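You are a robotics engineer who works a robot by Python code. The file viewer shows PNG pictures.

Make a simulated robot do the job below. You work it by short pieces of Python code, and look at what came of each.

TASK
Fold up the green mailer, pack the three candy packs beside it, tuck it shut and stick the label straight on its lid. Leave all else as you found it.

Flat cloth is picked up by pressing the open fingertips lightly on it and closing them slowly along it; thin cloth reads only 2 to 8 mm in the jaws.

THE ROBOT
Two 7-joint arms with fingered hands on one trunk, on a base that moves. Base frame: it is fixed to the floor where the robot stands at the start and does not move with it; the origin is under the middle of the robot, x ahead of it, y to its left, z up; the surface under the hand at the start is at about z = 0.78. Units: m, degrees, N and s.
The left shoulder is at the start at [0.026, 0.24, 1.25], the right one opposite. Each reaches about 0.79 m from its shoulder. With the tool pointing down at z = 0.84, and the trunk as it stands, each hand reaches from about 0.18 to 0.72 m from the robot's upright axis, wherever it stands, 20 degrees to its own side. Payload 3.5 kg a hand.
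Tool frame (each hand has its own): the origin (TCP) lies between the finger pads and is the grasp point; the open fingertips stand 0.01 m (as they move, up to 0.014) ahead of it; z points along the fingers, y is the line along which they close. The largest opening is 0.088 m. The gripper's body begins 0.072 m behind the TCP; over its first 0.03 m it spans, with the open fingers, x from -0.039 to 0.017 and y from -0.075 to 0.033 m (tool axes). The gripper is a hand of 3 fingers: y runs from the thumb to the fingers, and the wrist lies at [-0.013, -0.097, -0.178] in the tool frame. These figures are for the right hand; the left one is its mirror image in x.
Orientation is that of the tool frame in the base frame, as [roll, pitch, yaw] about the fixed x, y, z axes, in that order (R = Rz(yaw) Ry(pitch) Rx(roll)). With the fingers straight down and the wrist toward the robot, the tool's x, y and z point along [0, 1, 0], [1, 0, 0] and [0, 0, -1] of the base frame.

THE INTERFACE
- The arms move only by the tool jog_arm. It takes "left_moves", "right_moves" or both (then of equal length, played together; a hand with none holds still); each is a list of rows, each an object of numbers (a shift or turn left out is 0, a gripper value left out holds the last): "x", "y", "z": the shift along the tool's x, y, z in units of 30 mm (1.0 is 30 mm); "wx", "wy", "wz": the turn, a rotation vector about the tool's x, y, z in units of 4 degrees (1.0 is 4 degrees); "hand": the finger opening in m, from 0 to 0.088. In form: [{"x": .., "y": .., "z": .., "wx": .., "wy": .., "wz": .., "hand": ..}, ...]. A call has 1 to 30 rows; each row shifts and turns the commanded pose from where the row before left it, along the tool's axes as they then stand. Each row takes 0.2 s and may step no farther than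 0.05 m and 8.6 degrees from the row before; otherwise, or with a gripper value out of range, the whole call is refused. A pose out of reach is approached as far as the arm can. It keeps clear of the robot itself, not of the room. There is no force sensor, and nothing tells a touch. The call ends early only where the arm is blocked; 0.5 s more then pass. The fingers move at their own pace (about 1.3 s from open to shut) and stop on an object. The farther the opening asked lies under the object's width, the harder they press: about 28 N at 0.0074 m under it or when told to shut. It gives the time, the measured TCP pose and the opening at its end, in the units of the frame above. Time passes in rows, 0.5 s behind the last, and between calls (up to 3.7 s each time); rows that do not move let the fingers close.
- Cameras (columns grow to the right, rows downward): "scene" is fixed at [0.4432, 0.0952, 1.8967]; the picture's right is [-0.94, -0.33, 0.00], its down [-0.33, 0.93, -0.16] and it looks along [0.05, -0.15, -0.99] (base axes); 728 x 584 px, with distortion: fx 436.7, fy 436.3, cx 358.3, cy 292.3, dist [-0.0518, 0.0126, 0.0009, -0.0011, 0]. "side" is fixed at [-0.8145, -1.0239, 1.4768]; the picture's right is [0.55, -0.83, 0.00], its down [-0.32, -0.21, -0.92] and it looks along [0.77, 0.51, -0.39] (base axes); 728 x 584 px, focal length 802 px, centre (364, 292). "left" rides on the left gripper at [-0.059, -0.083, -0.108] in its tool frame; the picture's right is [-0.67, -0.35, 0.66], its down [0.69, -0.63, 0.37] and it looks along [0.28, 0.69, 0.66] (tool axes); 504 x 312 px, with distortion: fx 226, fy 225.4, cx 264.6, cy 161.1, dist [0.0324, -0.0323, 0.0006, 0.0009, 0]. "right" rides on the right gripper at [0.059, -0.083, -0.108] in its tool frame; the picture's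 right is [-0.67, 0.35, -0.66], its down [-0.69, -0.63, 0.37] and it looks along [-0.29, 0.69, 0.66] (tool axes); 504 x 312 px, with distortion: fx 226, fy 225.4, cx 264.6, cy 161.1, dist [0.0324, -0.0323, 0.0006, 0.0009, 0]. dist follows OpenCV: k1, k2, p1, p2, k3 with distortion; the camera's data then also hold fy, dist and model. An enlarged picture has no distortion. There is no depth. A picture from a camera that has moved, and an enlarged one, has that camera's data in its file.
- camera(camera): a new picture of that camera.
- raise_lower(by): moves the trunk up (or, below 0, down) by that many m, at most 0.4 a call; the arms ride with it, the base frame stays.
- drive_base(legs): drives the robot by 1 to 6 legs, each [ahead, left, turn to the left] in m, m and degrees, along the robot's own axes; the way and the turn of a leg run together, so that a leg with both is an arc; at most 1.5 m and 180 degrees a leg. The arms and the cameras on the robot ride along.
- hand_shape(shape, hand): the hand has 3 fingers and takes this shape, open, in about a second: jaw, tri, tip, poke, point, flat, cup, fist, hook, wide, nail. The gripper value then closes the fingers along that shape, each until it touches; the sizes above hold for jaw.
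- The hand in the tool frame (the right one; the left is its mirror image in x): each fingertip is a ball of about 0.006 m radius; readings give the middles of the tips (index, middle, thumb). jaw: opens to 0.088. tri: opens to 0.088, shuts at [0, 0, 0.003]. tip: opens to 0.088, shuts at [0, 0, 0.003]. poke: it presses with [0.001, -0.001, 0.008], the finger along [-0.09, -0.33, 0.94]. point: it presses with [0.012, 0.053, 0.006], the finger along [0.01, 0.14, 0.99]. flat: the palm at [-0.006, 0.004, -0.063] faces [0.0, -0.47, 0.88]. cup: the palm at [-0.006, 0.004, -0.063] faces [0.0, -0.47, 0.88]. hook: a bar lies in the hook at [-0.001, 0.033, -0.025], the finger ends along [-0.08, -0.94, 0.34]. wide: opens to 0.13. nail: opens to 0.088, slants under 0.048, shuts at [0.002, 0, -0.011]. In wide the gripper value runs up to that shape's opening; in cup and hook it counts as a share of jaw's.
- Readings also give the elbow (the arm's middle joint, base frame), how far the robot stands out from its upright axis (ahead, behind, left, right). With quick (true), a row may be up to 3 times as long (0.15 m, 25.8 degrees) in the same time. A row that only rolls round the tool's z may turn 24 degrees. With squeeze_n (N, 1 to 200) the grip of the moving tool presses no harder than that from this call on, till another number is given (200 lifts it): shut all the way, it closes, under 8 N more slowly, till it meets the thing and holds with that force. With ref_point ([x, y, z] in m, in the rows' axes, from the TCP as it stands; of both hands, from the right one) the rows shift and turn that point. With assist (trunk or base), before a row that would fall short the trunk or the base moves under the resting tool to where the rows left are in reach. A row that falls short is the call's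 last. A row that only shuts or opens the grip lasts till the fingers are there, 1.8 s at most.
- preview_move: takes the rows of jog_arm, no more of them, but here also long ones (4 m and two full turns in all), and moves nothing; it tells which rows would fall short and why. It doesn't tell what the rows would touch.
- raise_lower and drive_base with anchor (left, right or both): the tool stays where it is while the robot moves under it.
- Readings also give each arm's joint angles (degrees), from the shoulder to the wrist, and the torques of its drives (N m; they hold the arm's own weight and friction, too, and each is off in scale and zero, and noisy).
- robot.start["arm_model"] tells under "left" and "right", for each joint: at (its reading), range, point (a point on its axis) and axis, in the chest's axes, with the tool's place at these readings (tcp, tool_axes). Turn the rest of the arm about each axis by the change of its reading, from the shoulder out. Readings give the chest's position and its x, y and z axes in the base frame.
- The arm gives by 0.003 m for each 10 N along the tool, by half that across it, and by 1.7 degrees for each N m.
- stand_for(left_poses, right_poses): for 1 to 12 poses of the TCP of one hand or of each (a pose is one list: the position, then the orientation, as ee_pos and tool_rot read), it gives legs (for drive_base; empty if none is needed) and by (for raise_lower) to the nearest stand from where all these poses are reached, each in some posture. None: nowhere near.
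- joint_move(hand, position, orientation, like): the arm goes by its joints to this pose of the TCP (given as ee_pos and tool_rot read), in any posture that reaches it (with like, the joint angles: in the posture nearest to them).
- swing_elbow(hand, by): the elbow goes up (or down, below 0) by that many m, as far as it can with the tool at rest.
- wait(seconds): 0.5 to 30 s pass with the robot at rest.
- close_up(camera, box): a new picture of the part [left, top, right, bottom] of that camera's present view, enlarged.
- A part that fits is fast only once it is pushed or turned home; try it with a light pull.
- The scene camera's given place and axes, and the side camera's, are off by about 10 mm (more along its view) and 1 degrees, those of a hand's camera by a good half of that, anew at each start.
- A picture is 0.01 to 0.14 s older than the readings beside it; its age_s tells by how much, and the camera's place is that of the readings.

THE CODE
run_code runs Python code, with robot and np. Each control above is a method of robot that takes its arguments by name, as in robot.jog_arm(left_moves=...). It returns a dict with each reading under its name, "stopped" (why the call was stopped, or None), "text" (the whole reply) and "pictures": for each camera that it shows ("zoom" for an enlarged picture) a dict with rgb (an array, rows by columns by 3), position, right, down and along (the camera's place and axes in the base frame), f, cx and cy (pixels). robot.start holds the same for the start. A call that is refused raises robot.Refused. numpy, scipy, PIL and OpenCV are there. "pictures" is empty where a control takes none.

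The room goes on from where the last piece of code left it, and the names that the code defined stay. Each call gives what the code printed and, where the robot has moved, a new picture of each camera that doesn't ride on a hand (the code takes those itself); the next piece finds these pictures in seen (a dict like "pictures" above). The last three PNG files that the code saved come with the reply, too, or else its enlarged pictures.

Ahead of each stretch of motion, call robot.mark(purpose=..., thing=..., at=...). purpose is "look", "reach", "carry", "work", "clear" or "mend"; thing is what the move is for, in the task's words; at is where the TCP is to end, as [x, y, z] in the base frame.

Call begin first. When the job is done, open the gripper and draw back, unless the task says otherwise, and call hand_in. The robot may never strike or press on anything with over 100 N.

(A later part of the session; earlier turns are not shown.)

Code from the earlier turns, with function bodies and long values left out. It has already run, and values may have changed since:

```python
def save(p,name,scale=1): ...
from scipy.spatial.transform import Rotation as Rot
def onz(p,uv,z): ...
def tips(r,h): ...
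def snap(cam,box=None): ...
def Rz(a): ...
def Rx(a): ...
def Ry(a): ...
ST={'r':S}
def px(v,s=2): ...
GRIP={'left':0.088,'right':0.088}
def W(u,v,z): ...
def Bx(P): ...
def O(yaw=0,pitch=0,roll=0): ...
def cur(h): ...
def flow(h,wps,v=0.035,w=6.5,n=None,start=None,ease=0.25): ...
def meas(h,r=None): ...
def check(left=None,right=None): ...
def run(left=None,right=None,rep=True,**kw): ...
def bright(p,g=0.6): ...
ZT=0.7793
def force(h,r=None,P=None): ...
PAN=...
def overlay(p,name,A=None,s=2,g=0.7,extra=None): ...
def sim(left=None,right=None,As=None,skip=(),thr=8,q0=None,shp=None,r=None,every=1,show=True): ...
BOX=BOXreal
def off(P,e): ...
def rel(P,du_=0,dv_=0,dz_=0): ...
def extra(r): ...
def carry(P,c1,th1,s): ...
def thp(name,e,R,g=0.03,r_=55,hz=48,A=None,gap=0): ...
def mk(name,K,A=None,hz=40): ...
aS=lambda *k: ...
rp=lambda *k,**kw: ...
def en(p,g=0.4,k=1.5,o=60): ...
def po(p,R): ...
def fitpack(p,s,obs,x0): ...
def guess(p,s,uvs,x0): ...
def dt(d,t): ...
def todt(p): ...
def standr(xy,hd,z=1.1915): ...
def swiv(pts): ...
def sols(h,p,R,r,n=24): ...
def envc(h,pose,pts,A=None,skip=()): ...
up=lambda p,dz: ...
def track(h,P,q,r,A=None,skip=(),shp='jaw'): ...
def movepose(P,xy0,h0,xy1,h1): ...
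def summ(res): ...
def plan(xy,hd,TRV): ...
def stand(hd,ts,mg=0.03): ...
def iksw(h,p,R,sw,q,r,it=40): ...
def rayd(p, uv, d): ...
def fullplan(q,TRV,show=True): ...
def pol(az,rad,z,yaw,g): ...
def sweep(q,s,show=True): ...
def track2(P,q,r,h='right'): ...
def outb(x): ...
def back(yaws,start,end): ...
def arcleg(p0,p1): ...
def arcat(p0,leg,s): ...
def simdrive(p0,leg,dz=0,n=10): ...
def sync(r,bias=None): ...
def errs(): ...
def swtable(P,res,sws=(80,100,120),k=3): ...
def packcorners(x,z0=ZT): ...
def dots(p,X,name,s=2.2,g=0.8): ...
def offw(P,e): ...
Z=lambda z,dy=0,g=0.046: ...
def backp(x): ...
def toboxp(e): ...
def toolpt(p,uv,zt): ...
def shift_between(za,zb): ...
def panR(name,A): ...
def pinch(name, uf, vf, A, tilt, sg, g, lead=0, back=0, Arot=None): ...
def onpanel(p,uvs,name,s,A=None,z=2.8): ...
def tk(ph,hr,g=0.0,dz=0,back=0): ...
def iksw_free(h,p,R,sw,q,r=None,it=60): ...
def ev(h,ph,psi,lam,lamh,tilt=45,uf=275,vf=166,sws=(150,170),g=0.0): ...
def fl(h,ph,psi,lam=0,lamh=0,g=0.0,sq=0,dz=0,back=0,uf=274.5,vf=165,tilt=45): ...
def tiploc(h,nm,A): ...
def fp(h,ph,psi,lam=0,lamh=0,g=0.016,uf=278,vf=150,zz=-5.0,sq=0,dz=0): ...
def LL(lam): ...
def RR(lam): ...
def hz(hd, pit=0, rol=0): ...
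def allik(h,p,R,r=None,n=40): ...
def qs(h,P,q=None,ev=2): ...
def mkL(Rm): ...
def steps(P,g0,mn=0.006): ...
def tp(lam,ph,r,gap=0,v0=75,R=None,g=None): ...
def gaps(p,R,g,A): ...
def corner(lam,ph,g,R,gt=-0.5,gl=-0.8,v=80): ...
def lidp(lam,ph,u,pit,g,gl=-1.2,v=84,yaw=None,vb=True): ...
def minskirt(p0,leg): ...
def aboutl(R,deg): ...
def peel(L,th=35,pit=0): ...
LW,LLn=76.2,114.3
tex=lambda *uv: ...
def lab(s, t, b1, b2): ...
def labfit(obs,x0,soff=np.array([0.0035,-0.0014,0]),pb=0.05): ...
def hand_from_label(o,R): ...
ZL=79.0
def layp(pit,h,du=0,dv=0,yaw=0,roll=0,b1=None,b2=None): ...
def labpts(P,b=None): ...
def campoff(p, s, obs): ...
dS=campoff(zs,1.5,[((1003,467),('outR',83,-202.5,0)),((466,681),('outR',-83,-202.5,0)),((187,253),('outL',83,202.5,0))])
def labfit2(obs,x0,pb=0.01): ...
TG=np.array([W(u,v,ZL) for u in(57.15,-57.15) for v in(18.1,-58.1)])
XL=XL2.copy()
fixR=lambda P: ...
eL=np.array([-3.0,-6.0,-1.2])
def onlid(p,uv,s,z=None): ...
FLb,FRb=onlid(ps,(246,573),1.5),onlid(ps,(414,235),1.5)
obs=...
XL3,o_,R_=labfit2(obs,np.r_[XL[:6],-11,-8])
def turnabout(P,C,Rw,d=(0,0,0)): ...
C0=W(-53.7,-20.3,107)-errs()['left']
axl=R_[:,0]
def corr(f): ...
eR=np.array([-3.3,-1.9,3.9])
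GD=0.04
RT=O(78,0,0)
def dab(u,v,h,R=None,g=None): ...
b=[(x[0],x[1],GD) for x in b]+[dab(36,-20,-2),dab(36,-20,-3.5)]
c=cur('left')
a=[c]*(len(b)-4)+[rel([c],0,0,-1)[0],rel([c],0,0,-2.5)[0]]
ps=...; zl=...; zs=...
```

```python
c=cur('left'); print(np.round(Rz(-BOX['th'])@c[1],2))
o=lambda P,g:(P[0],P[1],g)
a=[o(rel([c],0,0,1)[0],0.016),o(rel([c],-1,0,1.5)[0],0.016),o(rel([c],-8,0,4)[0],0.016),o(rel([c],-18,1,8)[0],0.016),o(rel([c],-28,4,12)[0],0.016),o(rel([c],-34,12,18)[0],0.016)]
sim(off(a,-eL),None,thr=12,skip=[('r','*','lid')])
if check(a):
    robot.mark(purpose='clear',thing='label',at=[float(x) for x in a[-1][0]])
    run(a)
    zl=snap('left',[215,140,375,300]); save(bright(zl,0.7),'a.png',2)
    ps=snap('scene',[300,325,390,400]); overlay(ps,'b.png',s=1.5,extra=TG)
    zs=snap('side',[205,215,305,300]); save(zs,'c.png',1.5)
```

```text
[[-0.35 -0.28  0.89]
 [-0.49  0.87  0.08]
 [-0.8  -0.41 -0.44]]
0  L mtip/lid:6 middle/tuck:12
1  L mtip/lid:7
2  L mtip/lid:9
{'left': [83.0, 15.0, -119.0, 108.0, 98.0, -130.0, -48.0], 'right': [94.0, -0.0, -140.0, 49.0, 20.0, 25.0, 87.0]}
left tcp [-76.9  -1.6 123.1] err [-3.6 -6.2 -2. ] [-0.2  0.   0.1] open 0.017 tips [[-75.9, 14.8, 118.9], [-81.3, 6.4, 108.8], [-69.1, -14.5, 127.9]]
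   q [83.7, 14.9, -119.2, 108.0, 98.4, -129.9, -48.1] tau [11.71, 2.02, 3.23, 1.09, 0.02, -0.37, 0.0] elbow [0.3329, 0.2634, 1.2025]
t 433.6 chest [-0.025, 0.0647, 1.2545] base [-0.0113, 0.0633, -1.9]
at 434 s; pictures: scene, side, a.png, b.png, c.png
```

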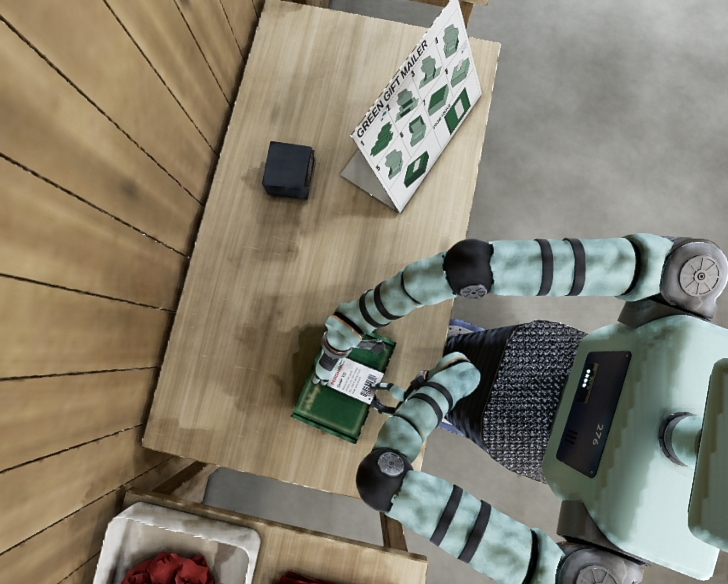

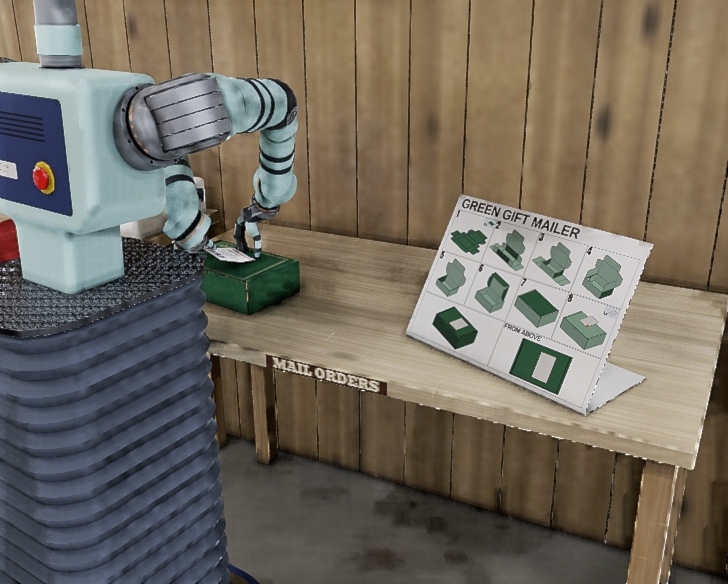

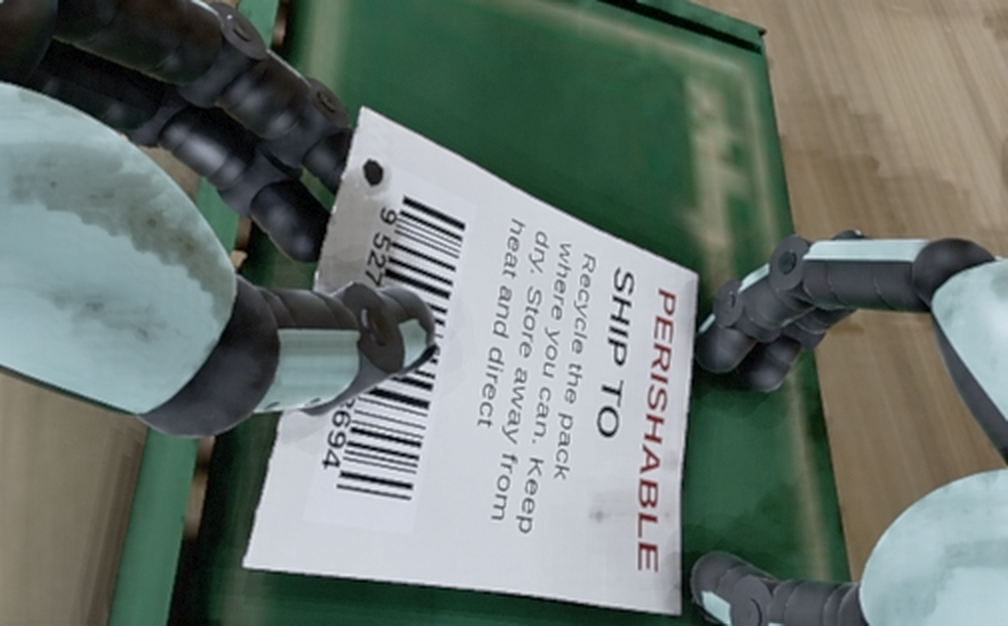

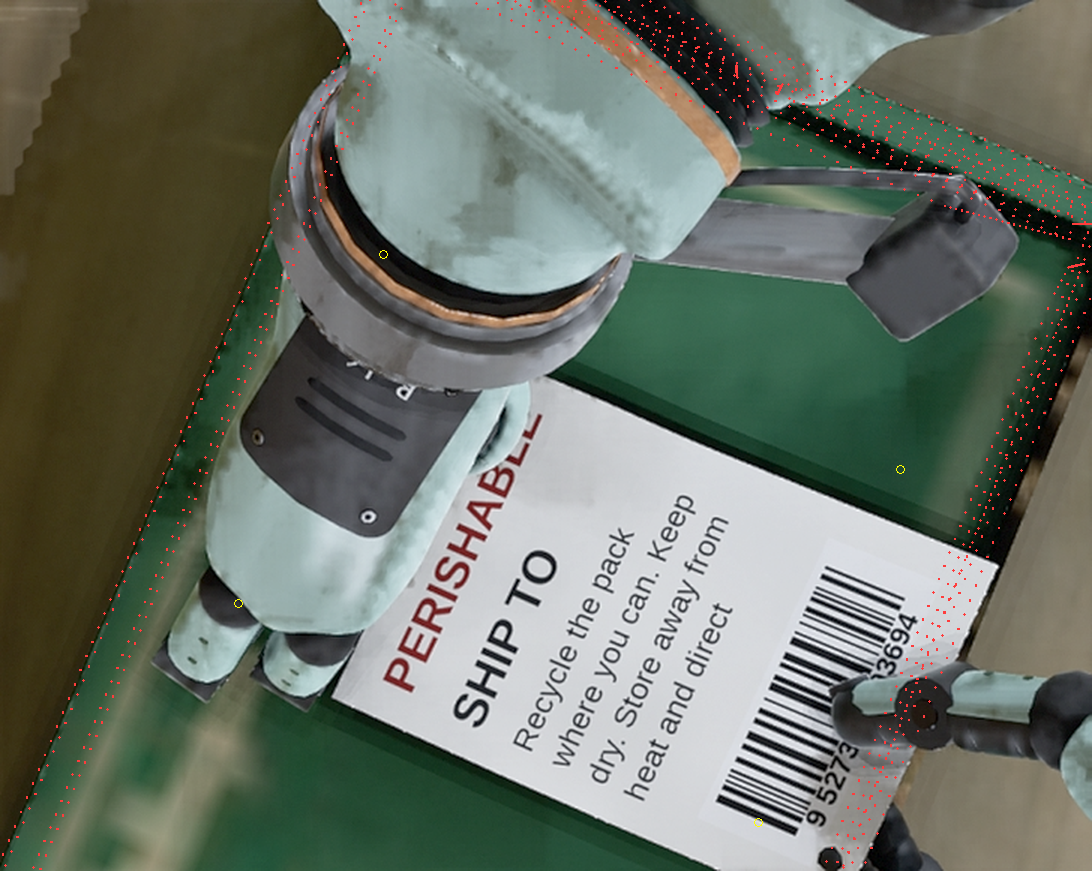

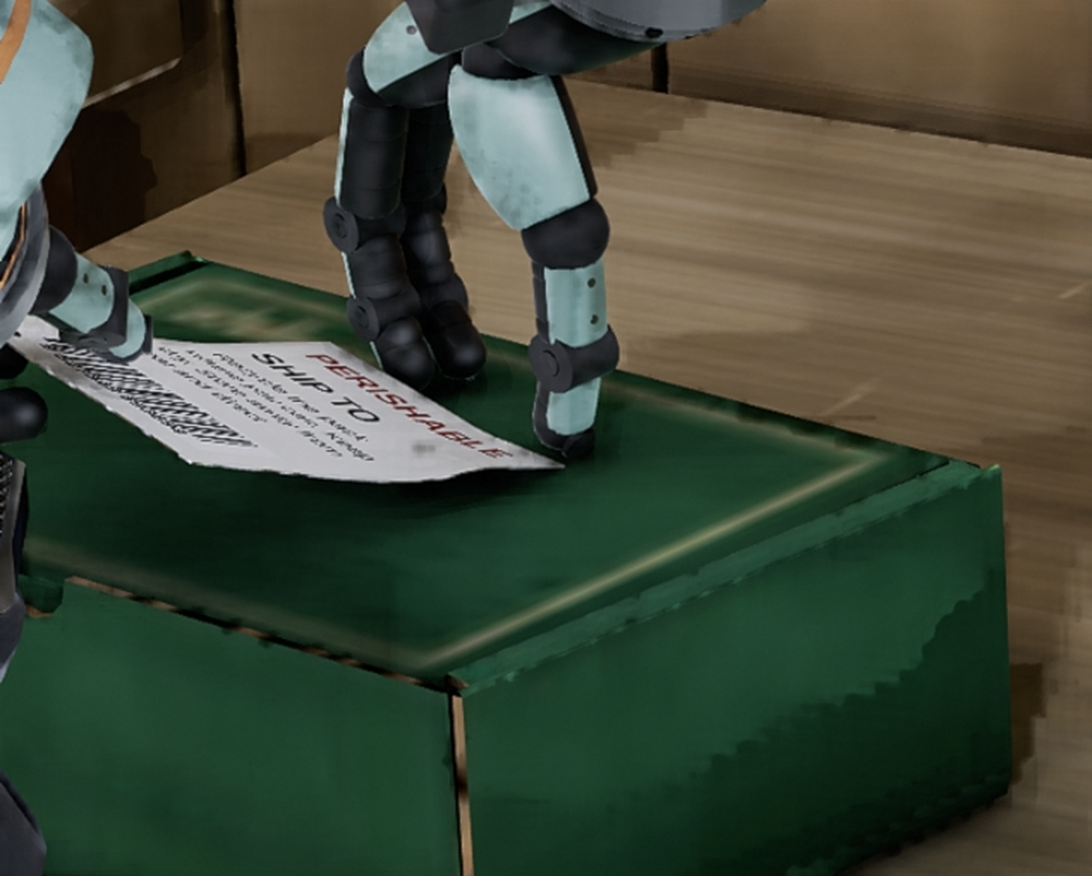

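```python
z1=snap('left',[245,150,305,215]); save(bright(z1,0.6),'a.png',2)
pr=snap('right'); save(bright(pr,0.7),'b.png',2)
z3=snap('side',[190,230,240,272]); save(bright(z3,0.6),'c.png',1.5)
print(ST['r']['left_fingertips'],force('left'),force('right')); print(ST['r']['text'])
```

```text
[[-0.0051, 0.0157, 0.004], [0.009, 0.0141, 0.003], [-0.0002, -0.0153, 0.0038]] [-0.4 -0.2  0.8] [ 0.2 -3.  -6.8]
time_s: 433.6
left_ee_pos: [0.3786, 0.1714, 0.9024]
left_tool_rot: [-136.7, 52.8, -128.7]
left_gripper_width: 0.017
left_shape: jaw
left_fingertips: [[-0.0051, 0.0157, 0.004], [0.009, 0.0141, 0.003], [-0.0002, -0.0153, 0.0038]]
left_joint angles: [83.7, 14.9, -119.2, 108.0, 98.4, -129.9, -48.1]
left_joint torques: [11.71, 2.02, 3.23, 1.09, 0.02, -0.37, 0.0]
left_elbow: [0.3329, 0.2634, 1.2025]
right_ee_pos: [0.4907, 0.1488, 0.8672]
right_tool_rot: [179.5, 0.3, 164.4]
right_gripper_width: 0.0403
right_shape: jaw
right_fingertips: [[0.0062, 0.0254, 0.0036], [-0.0092, 0.0269, 0.0028], [-0.0004, -0.0269, 0.0034]]
right_joint angles: [96.2, 1.6, -137.7, 53.5, 20.8, 22.1, 86.2]
right_joint torques: [10.93, 3.88, 0.0, -1.78, -0.32, -0.44, 0.06]
right_elbow: [0.3134, -0.0848, 1.2438]
left joints allow a turn about the tool's z of: [60.0, -180.0]
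trunk travel left (down, up): [-0.33, 0.125]
robot x, y, heading: [-0.0113, 0.0633, -1.9]
stands out: [0.533, 0.264, 0.302, 0.313]
chest position: [-0.025, 0.0647, 1.2545]
chest axes: [[0.9985, -0.033, -0.044], [0.033, 0.9995, -0.0003], [0.044, -0.0011, 0.999]]
at 434 s; pictures: a.png, b.png, c.png
```

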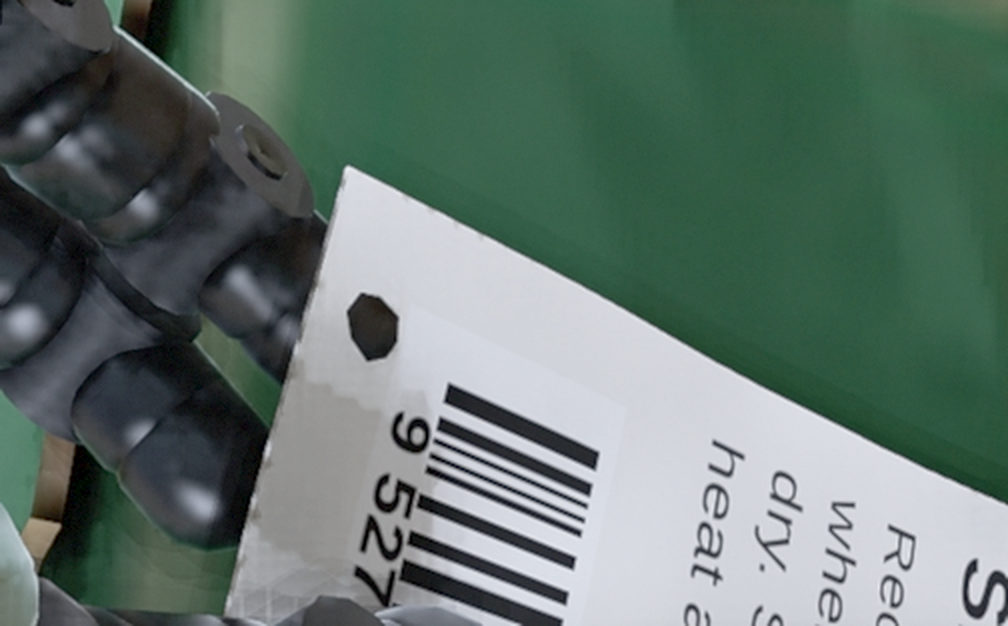

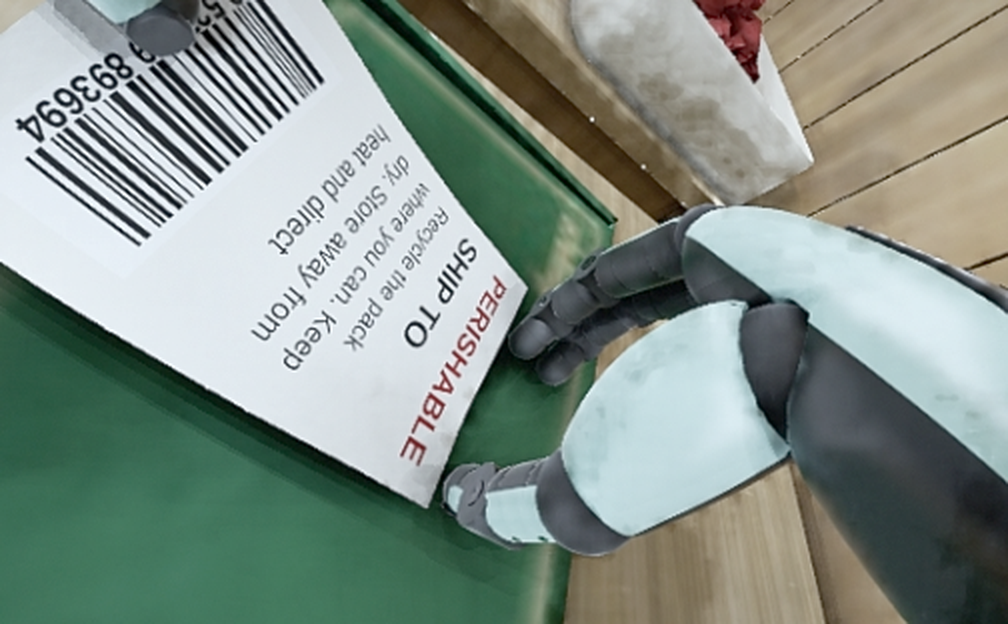

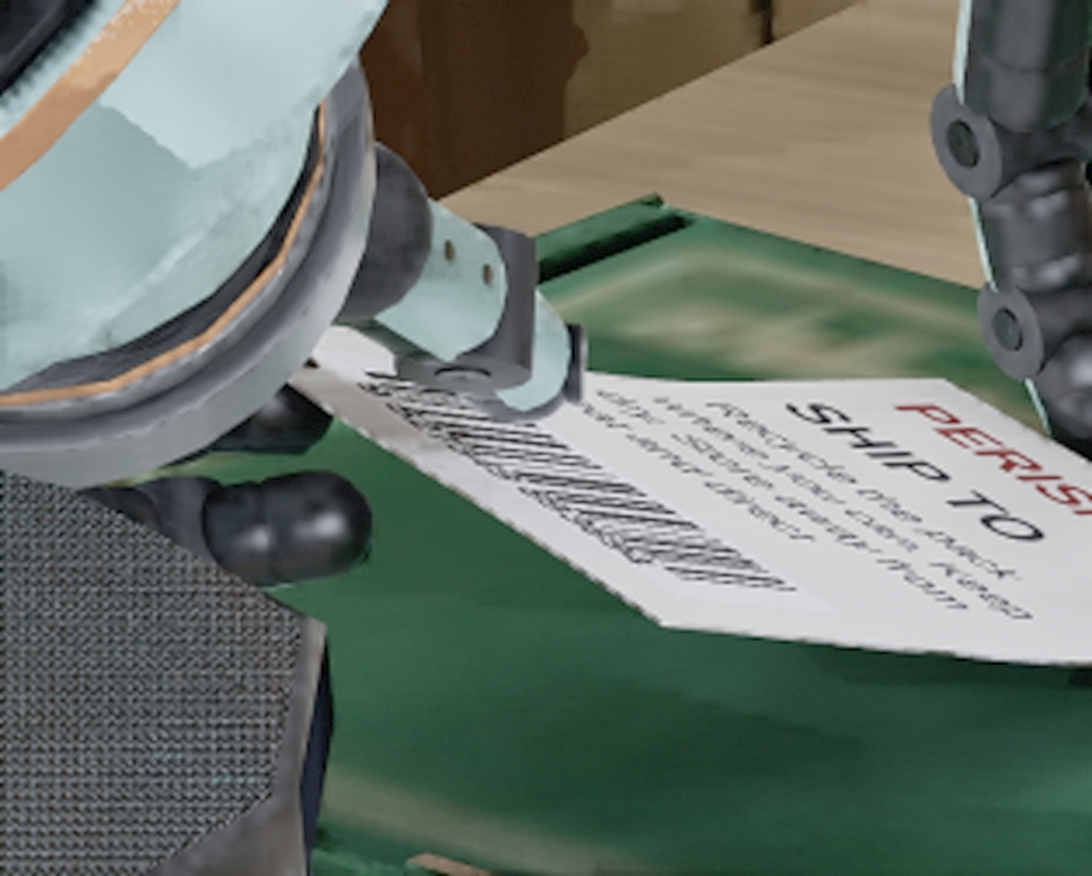

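```python
obs=[(zl,2,(698,273),'FL'),(zl,2,(680,613),'FR'),(zl,2,(244,566),'NR'),(zl,2,(362,106),'NL'),(zl,2,(411,499),'bRF'),(zl,2,(337,488),'bRN'),(zl,2,(465,226),'bLF'),(zl,2,(675,291),'Pl'),(zl,2,(657,571),'Er'),
(ps,1.5,(332,698),'FL'),(ps,1.5,(998,565),'NR'),(ps,1.5,(827,567),'bRF'),(ps,1.5,(905,599),'bRN'),(ps,1.5,(716,800),'bLF'),(ps,1.5,(383,676),'Pl'),(zs,1.5,np.array((565,466))-dS,'FR'),(zs,1.5,np.array((329,341))-dS,'FL'),(zs,1.5,np.array((190,463))-dS,'NR')]
Rm_=meas('left')[1]
x0=np.r_[20,0,-5,Rot.from_matrix(Rm_.T@Rz(BOX['th'])@Ry(20)@Rx(20)).as_rotvec(),0,0]
XL4,o_,R_=labfit2(obs,x0)
print(np.round((tips(ST['r'],'left')-o_)@R_*1000,1))
pts=np.array([o_+R_@lab(s,t,*XL4[6:]) for s in(0,38.1,76.2,114.3) for t in(-38.1,-12.7,12.7,38.1)])
print(np.round(Bx(pts)[:,2].reshape(4,4),1)); dots(zs,pts,'c.png',s=1.5)
psb=snap('scene',[275,305,415,450]); overlay(psb,'a.png',s=1.6)
```

```text
res [1.1, 0.5, 1.0, 1.6, 0.5, 0.3, 1.0, 1.1, 0.5, 0.4, 0.3, 0.8, 0.7, 0.5, 0.9, 0.9, 0.3, 0.7] handcam off [-3.3  0.5 -0.8]
bends [  2.6 -12.5] rpy box [10.9 20.   0.9] TCP in label [-0.7 10.7  5.4]
FL FR NR NL [[31.8, 27.0, 88.3], [28.0, -47.9, 74.8], [-80.5, -48.6, 109.2], [-76.7, 26.3, 122.8]] far edge yaw -2.9
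[[  1.9  26.2  -1.2]
 [  0.2  15.8 -10.8]
 [  4.8  -0.6  14.8]]
[[109.2 113.7 118.2 122.8]
 [ 96.2 100.7 105.2 109.8]
 [ 81.6  86.1  90.6  95.1]
 [ 74.8  79.3  83.8  88.3]]
at 434 s; pictures: c.png, a.png
```

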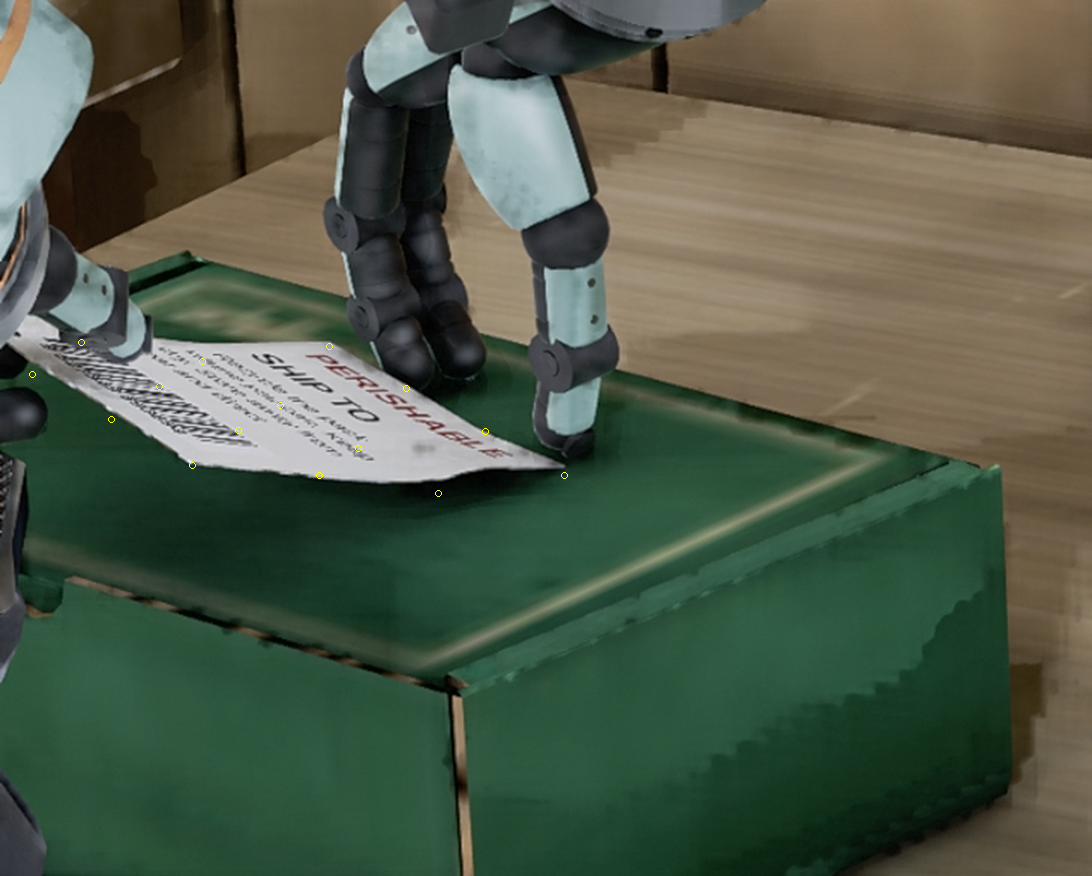

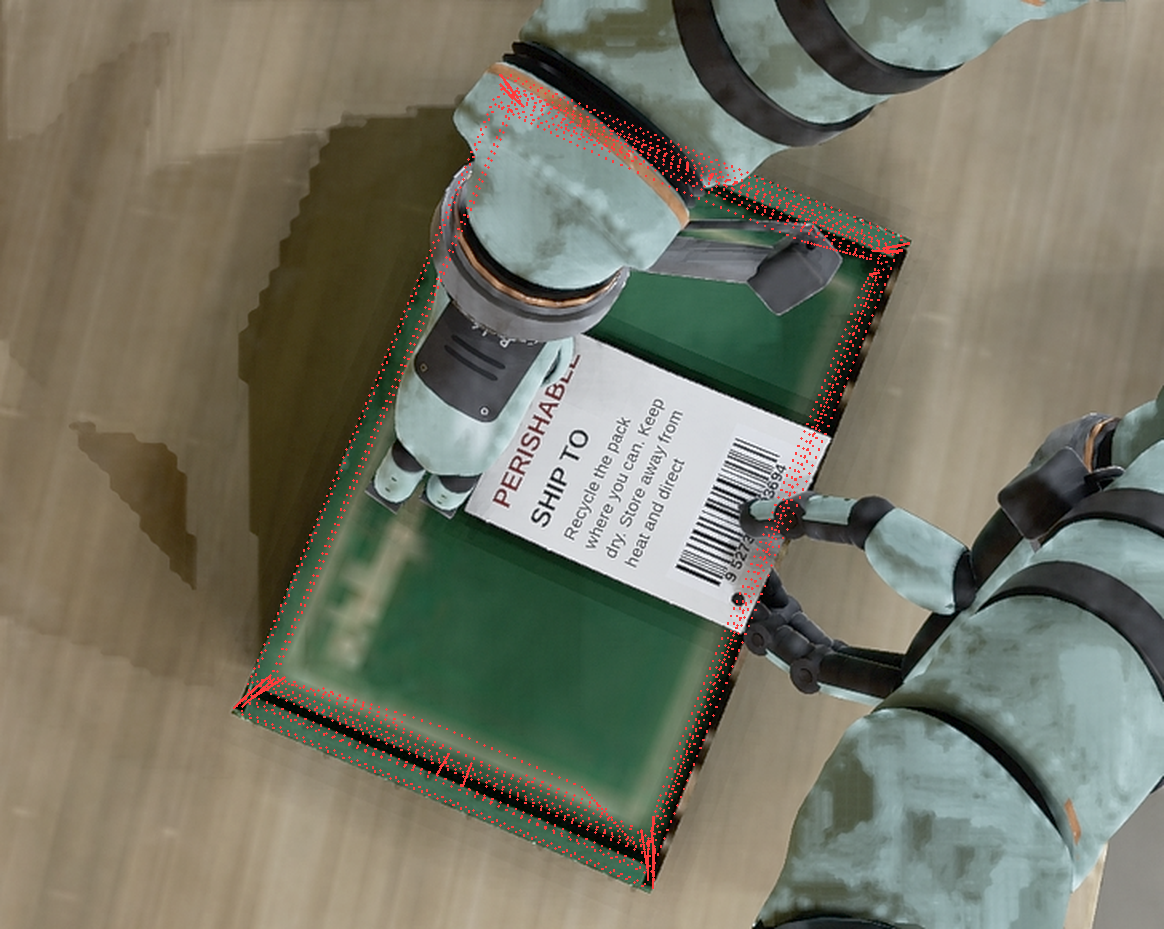

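```python
c=cur('left')
a=[rel([c],3.5,0,-1.3)[0],rel([c],7.5,0,-2.8)[0]]
robot.mark(purpose='mend',thing='label, take its near end again',at=[float(x) for x in a[-1][0]])
run(a)
zl=snap('left',[215,140,375,300]); save(bright(zl,0.7),'a.png',2)
ps=snap('scene',[310,335,400,410]); save(ps,'b.png',1.5)
zs=snap('side',[195,215,295,300]); save(zs,'c.png',1.5)
```

```text
left tcp [-69.5  -1.  121.5] err [-3.7 -5.5 -0.8] [-0.1  0.1  0.1] open 0.0188 tips [[-69.2, 16.4, 117.8], [-73.9, 7.0, 107.2], [-61.8, -13.8, 126.3]]
   q [83.0, 15.5, -118.7, 106.6, 96.9, -129.3, -50.2] tau [11.83, 2.79, 3.32, 1.2, -0.1, -0.32, -0.03] elbow [0.334, 0.2689, 1.2047]
t 434.5 chest [-0.0251, 0.0649, 1.2545] base [-0.0113, 0.0633, -1.9]
at 435 s; pictures: scene, side, a.png, b.png, c.png
```

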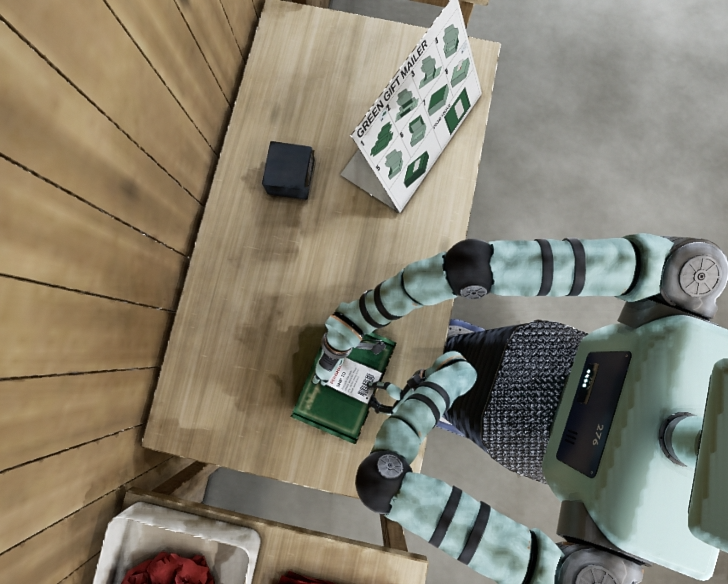

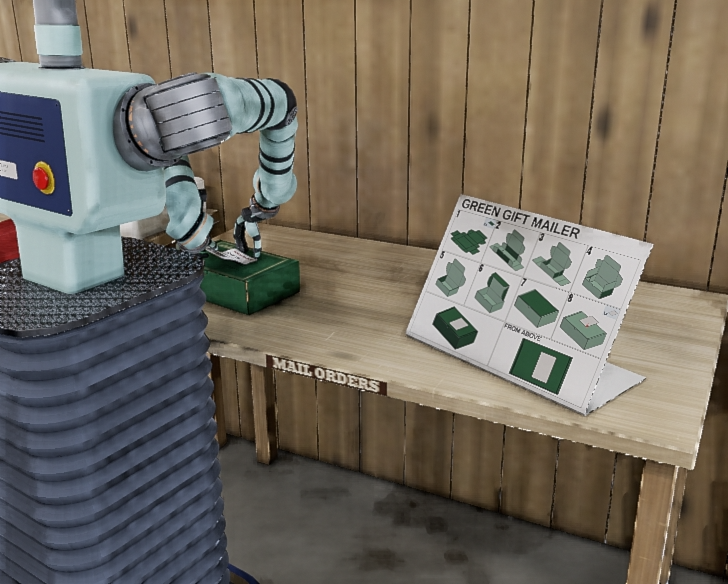

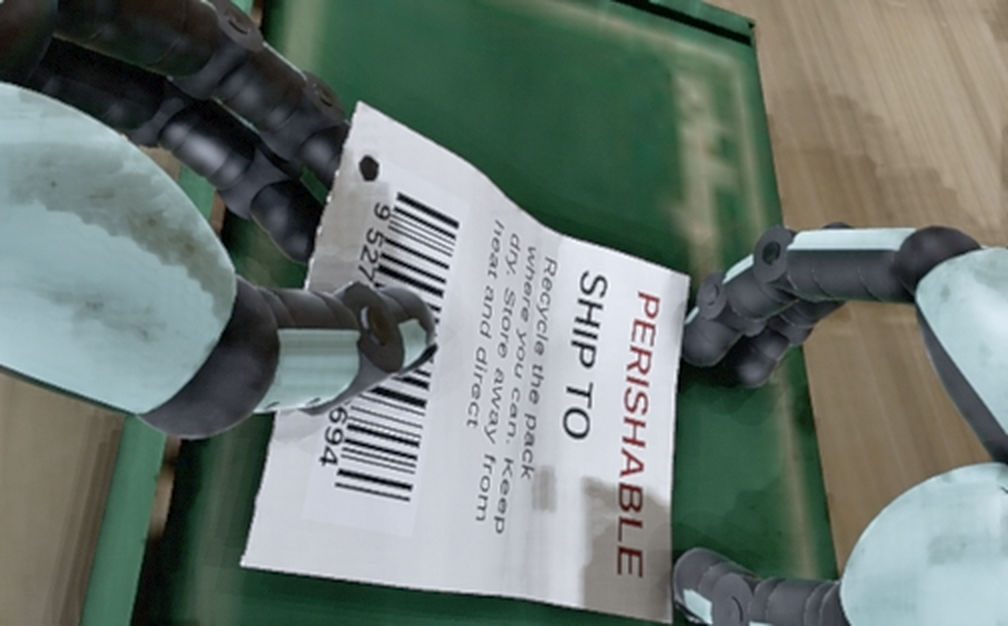

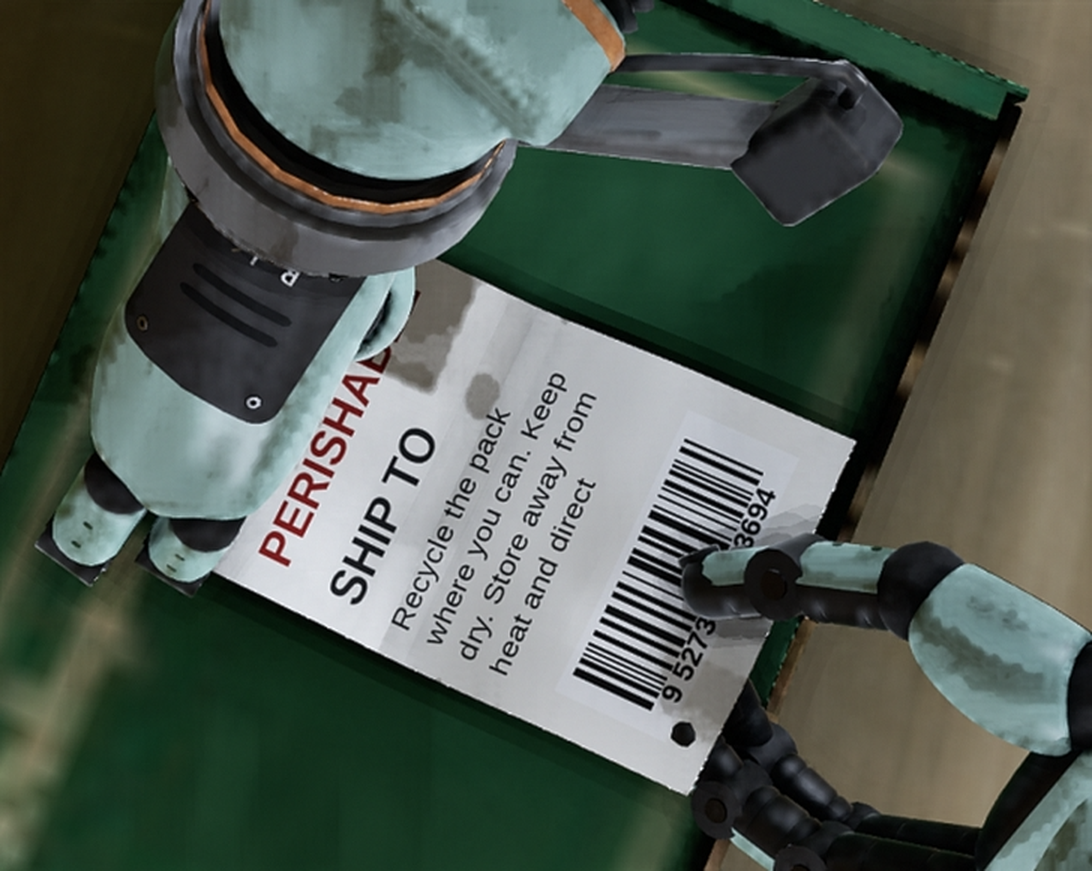

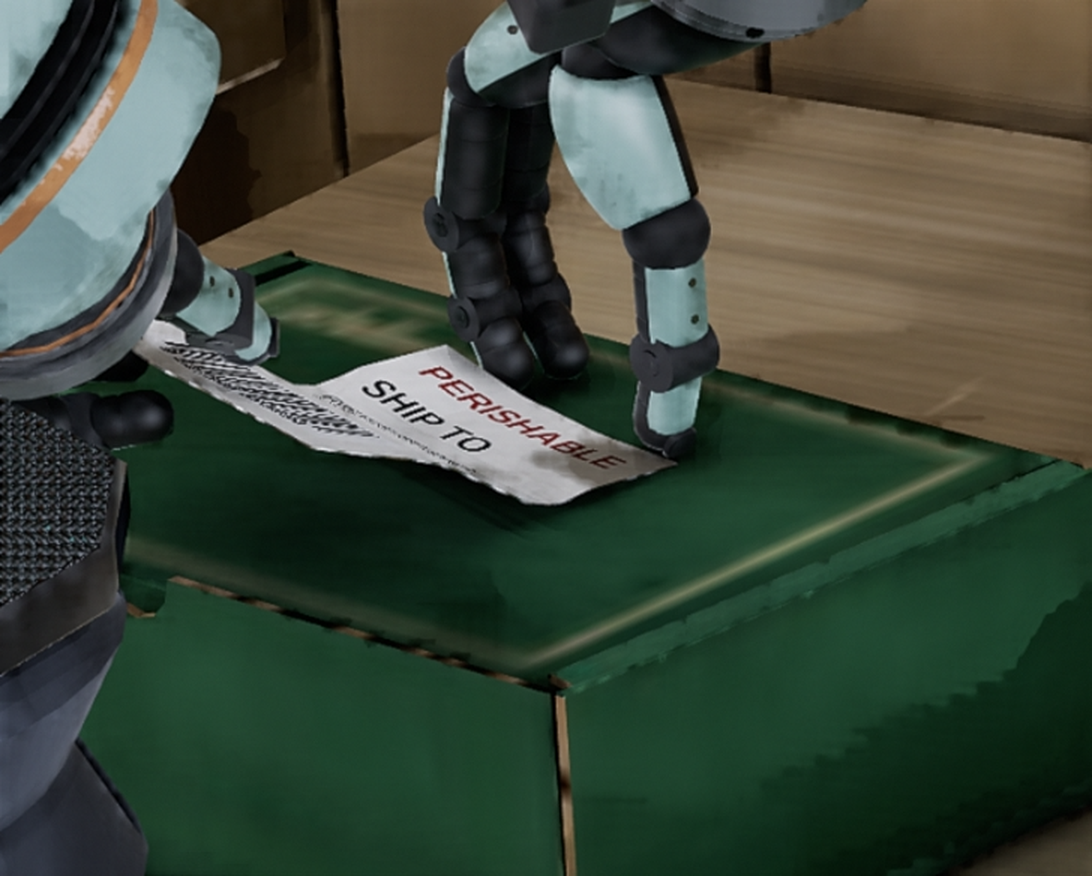

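```python
b=flow('right',off([dab(40,-20,10),dab(48,-45,28),dab(50,-100,34)],eR),v=0.025)
robot.mark(purpose='mend',thing='label, make room to lay it again',at=[float(x) for x in b[-1][0]])
run(None,b)
zl=snap('left',[215,140,375,300]); save(bright(zl,0.7),'a.png',2)
ps=snap('scene',[305,330,400,410]); save(ps,'b.png',1.5)
zs=snap('side',[195,215,295,300]); save(zs,'c.png',1.5)
```

```text
right tcp [ 49.  -99.7 121.3] err [-4.3 -1.6  3.6] [ 0.  -0.2  0.1] open 0.0403 tips [[48.2, -73.5, 117.7], [63.2, -75.7, 117.5], [43.9, -126.1, 117.9]]
   q [98.5, 19.7, -130.4, 69.8, 6.3, 19.8, 89.1] tau [16.57, 3.73, 3.26, -2.8, 0.15, -0.09, 0.14] elbow [0.3279, -0.1629, 1.2848]
t 436.1 chest [-0.0227, 0.0626, 1.2549] base [-0.0113, 0.0634, -1.9]
at 436 s; pictures: scene, side, a.png, b.png, c.png
```

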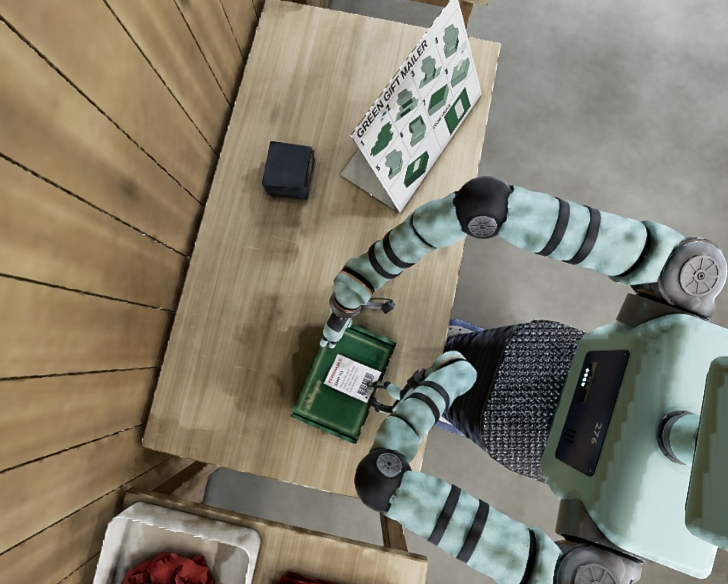

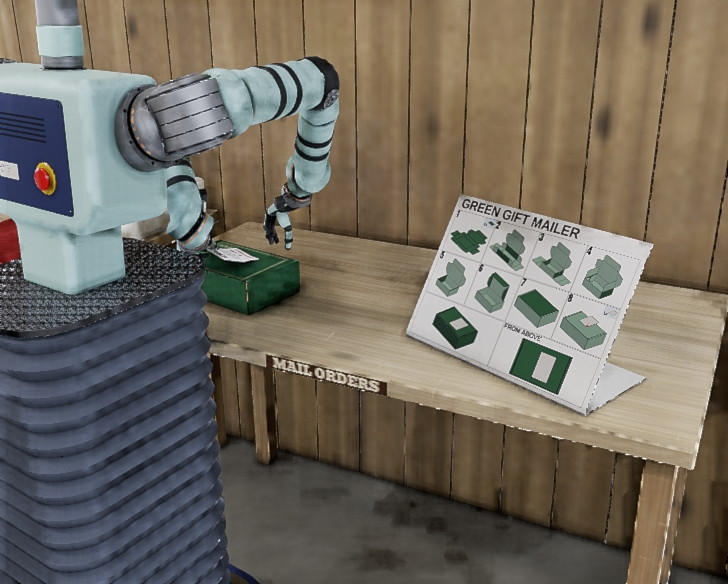

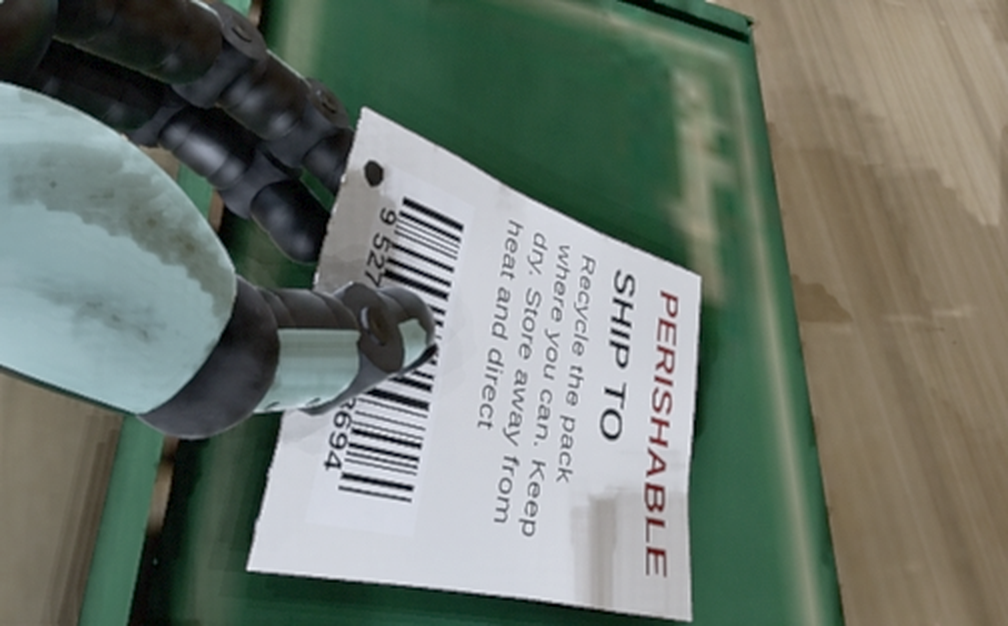

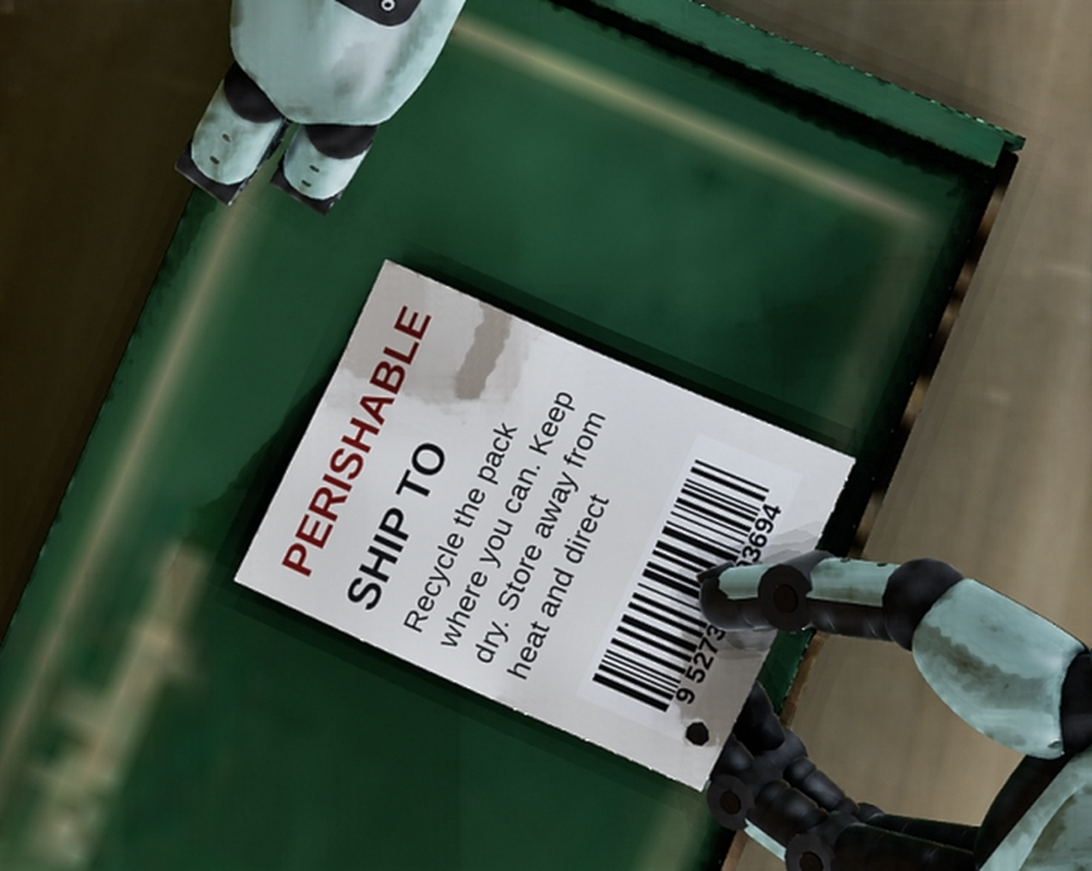

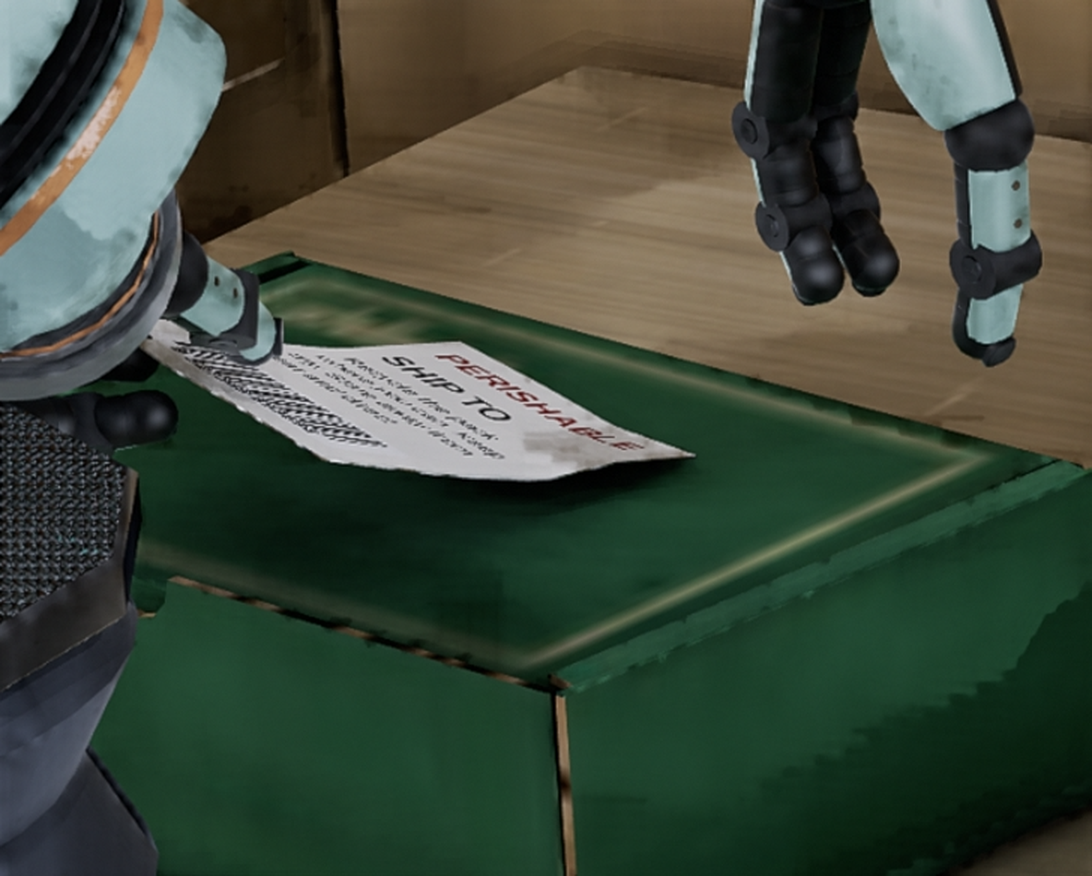

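```python
XL=XL4.copy(); LREL=(XL[:3]/1000,Rot.from_rotvec(XL[3:6]).as_matrix())
eL=np.array([-3.7,-5.8,-1.2]); ZL=78.8
def layp(pit,h,du=0,dv=0,yaw=0,roll=0,b1=None,b2=None):
    b1=XL[6] if b1 is None else b1; b2=XL[7] if b2 is None else b2
    R=Rz(BOX['th']+yaw)@Ry(pit)@Rx(roll); F=W(LLn/2+du,-20+dv,ZL+h)
    P=hand_from_label(F-R@lab(LLn,0,b1,b2),R); return (P[0],P[1],GRIP['left'])
psb=snap('scene',[275,305,415,450]); overlay(psb,'a.png',s=1.6)
T1=layp(24,0,b1=-7,b2=-7); T2=layp(46,0.3,b1=-46,b2=0)
a=flow('left',[T1],start=off([cur('left')],-eL)[0],v=0.007,w=2.6); print(len(a),np.round(Bx(T1[0]),1),np.round(Bx(T2[0]),1))
q1=sim(a,None,thr=14)
for nm,rr in(('far',dab(36,-20,0)),('mid',dab(2,-20,0))):
    print(nm); sim([T2],[rr],q0=q1,thr=40,skip=[('r','*',k) for k in PAN]+[('l','*',k) for k in PAN if k!='lid'])
```

```text
6 [-50.1  -9.3 117.2] [-42.1  -9.3 110.7]
{'left': [80.0, 23.0, -110.0, 107.0, 88.0, -120.0, -61.0], 'right': [97.0, 18.0, -131.0, 67.0, 6.0, 22.0, 89.0]}
far
0  L ring/other:10 mtip/lid:12 R cam/other:10
{'left': [79.0, 27.0, -101.0, 99.0, 102.0, -112.0, -89.0], 'right': [95.0, 3.0, -133.0, 53.0, 8.0, 22.0, 95.0]}
mid
0  L ring/other:-14 mtip/lid:12 R cam/other:-14
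{'left': [79.0, 27.0, -101.0, 99.0, 102.0, -112.0, -89.0], 'right': [97.0, 6.0, -131.0, 66.0, 11.0, 11.0, 96.0]}
at 436 s; pictures: a.png
```

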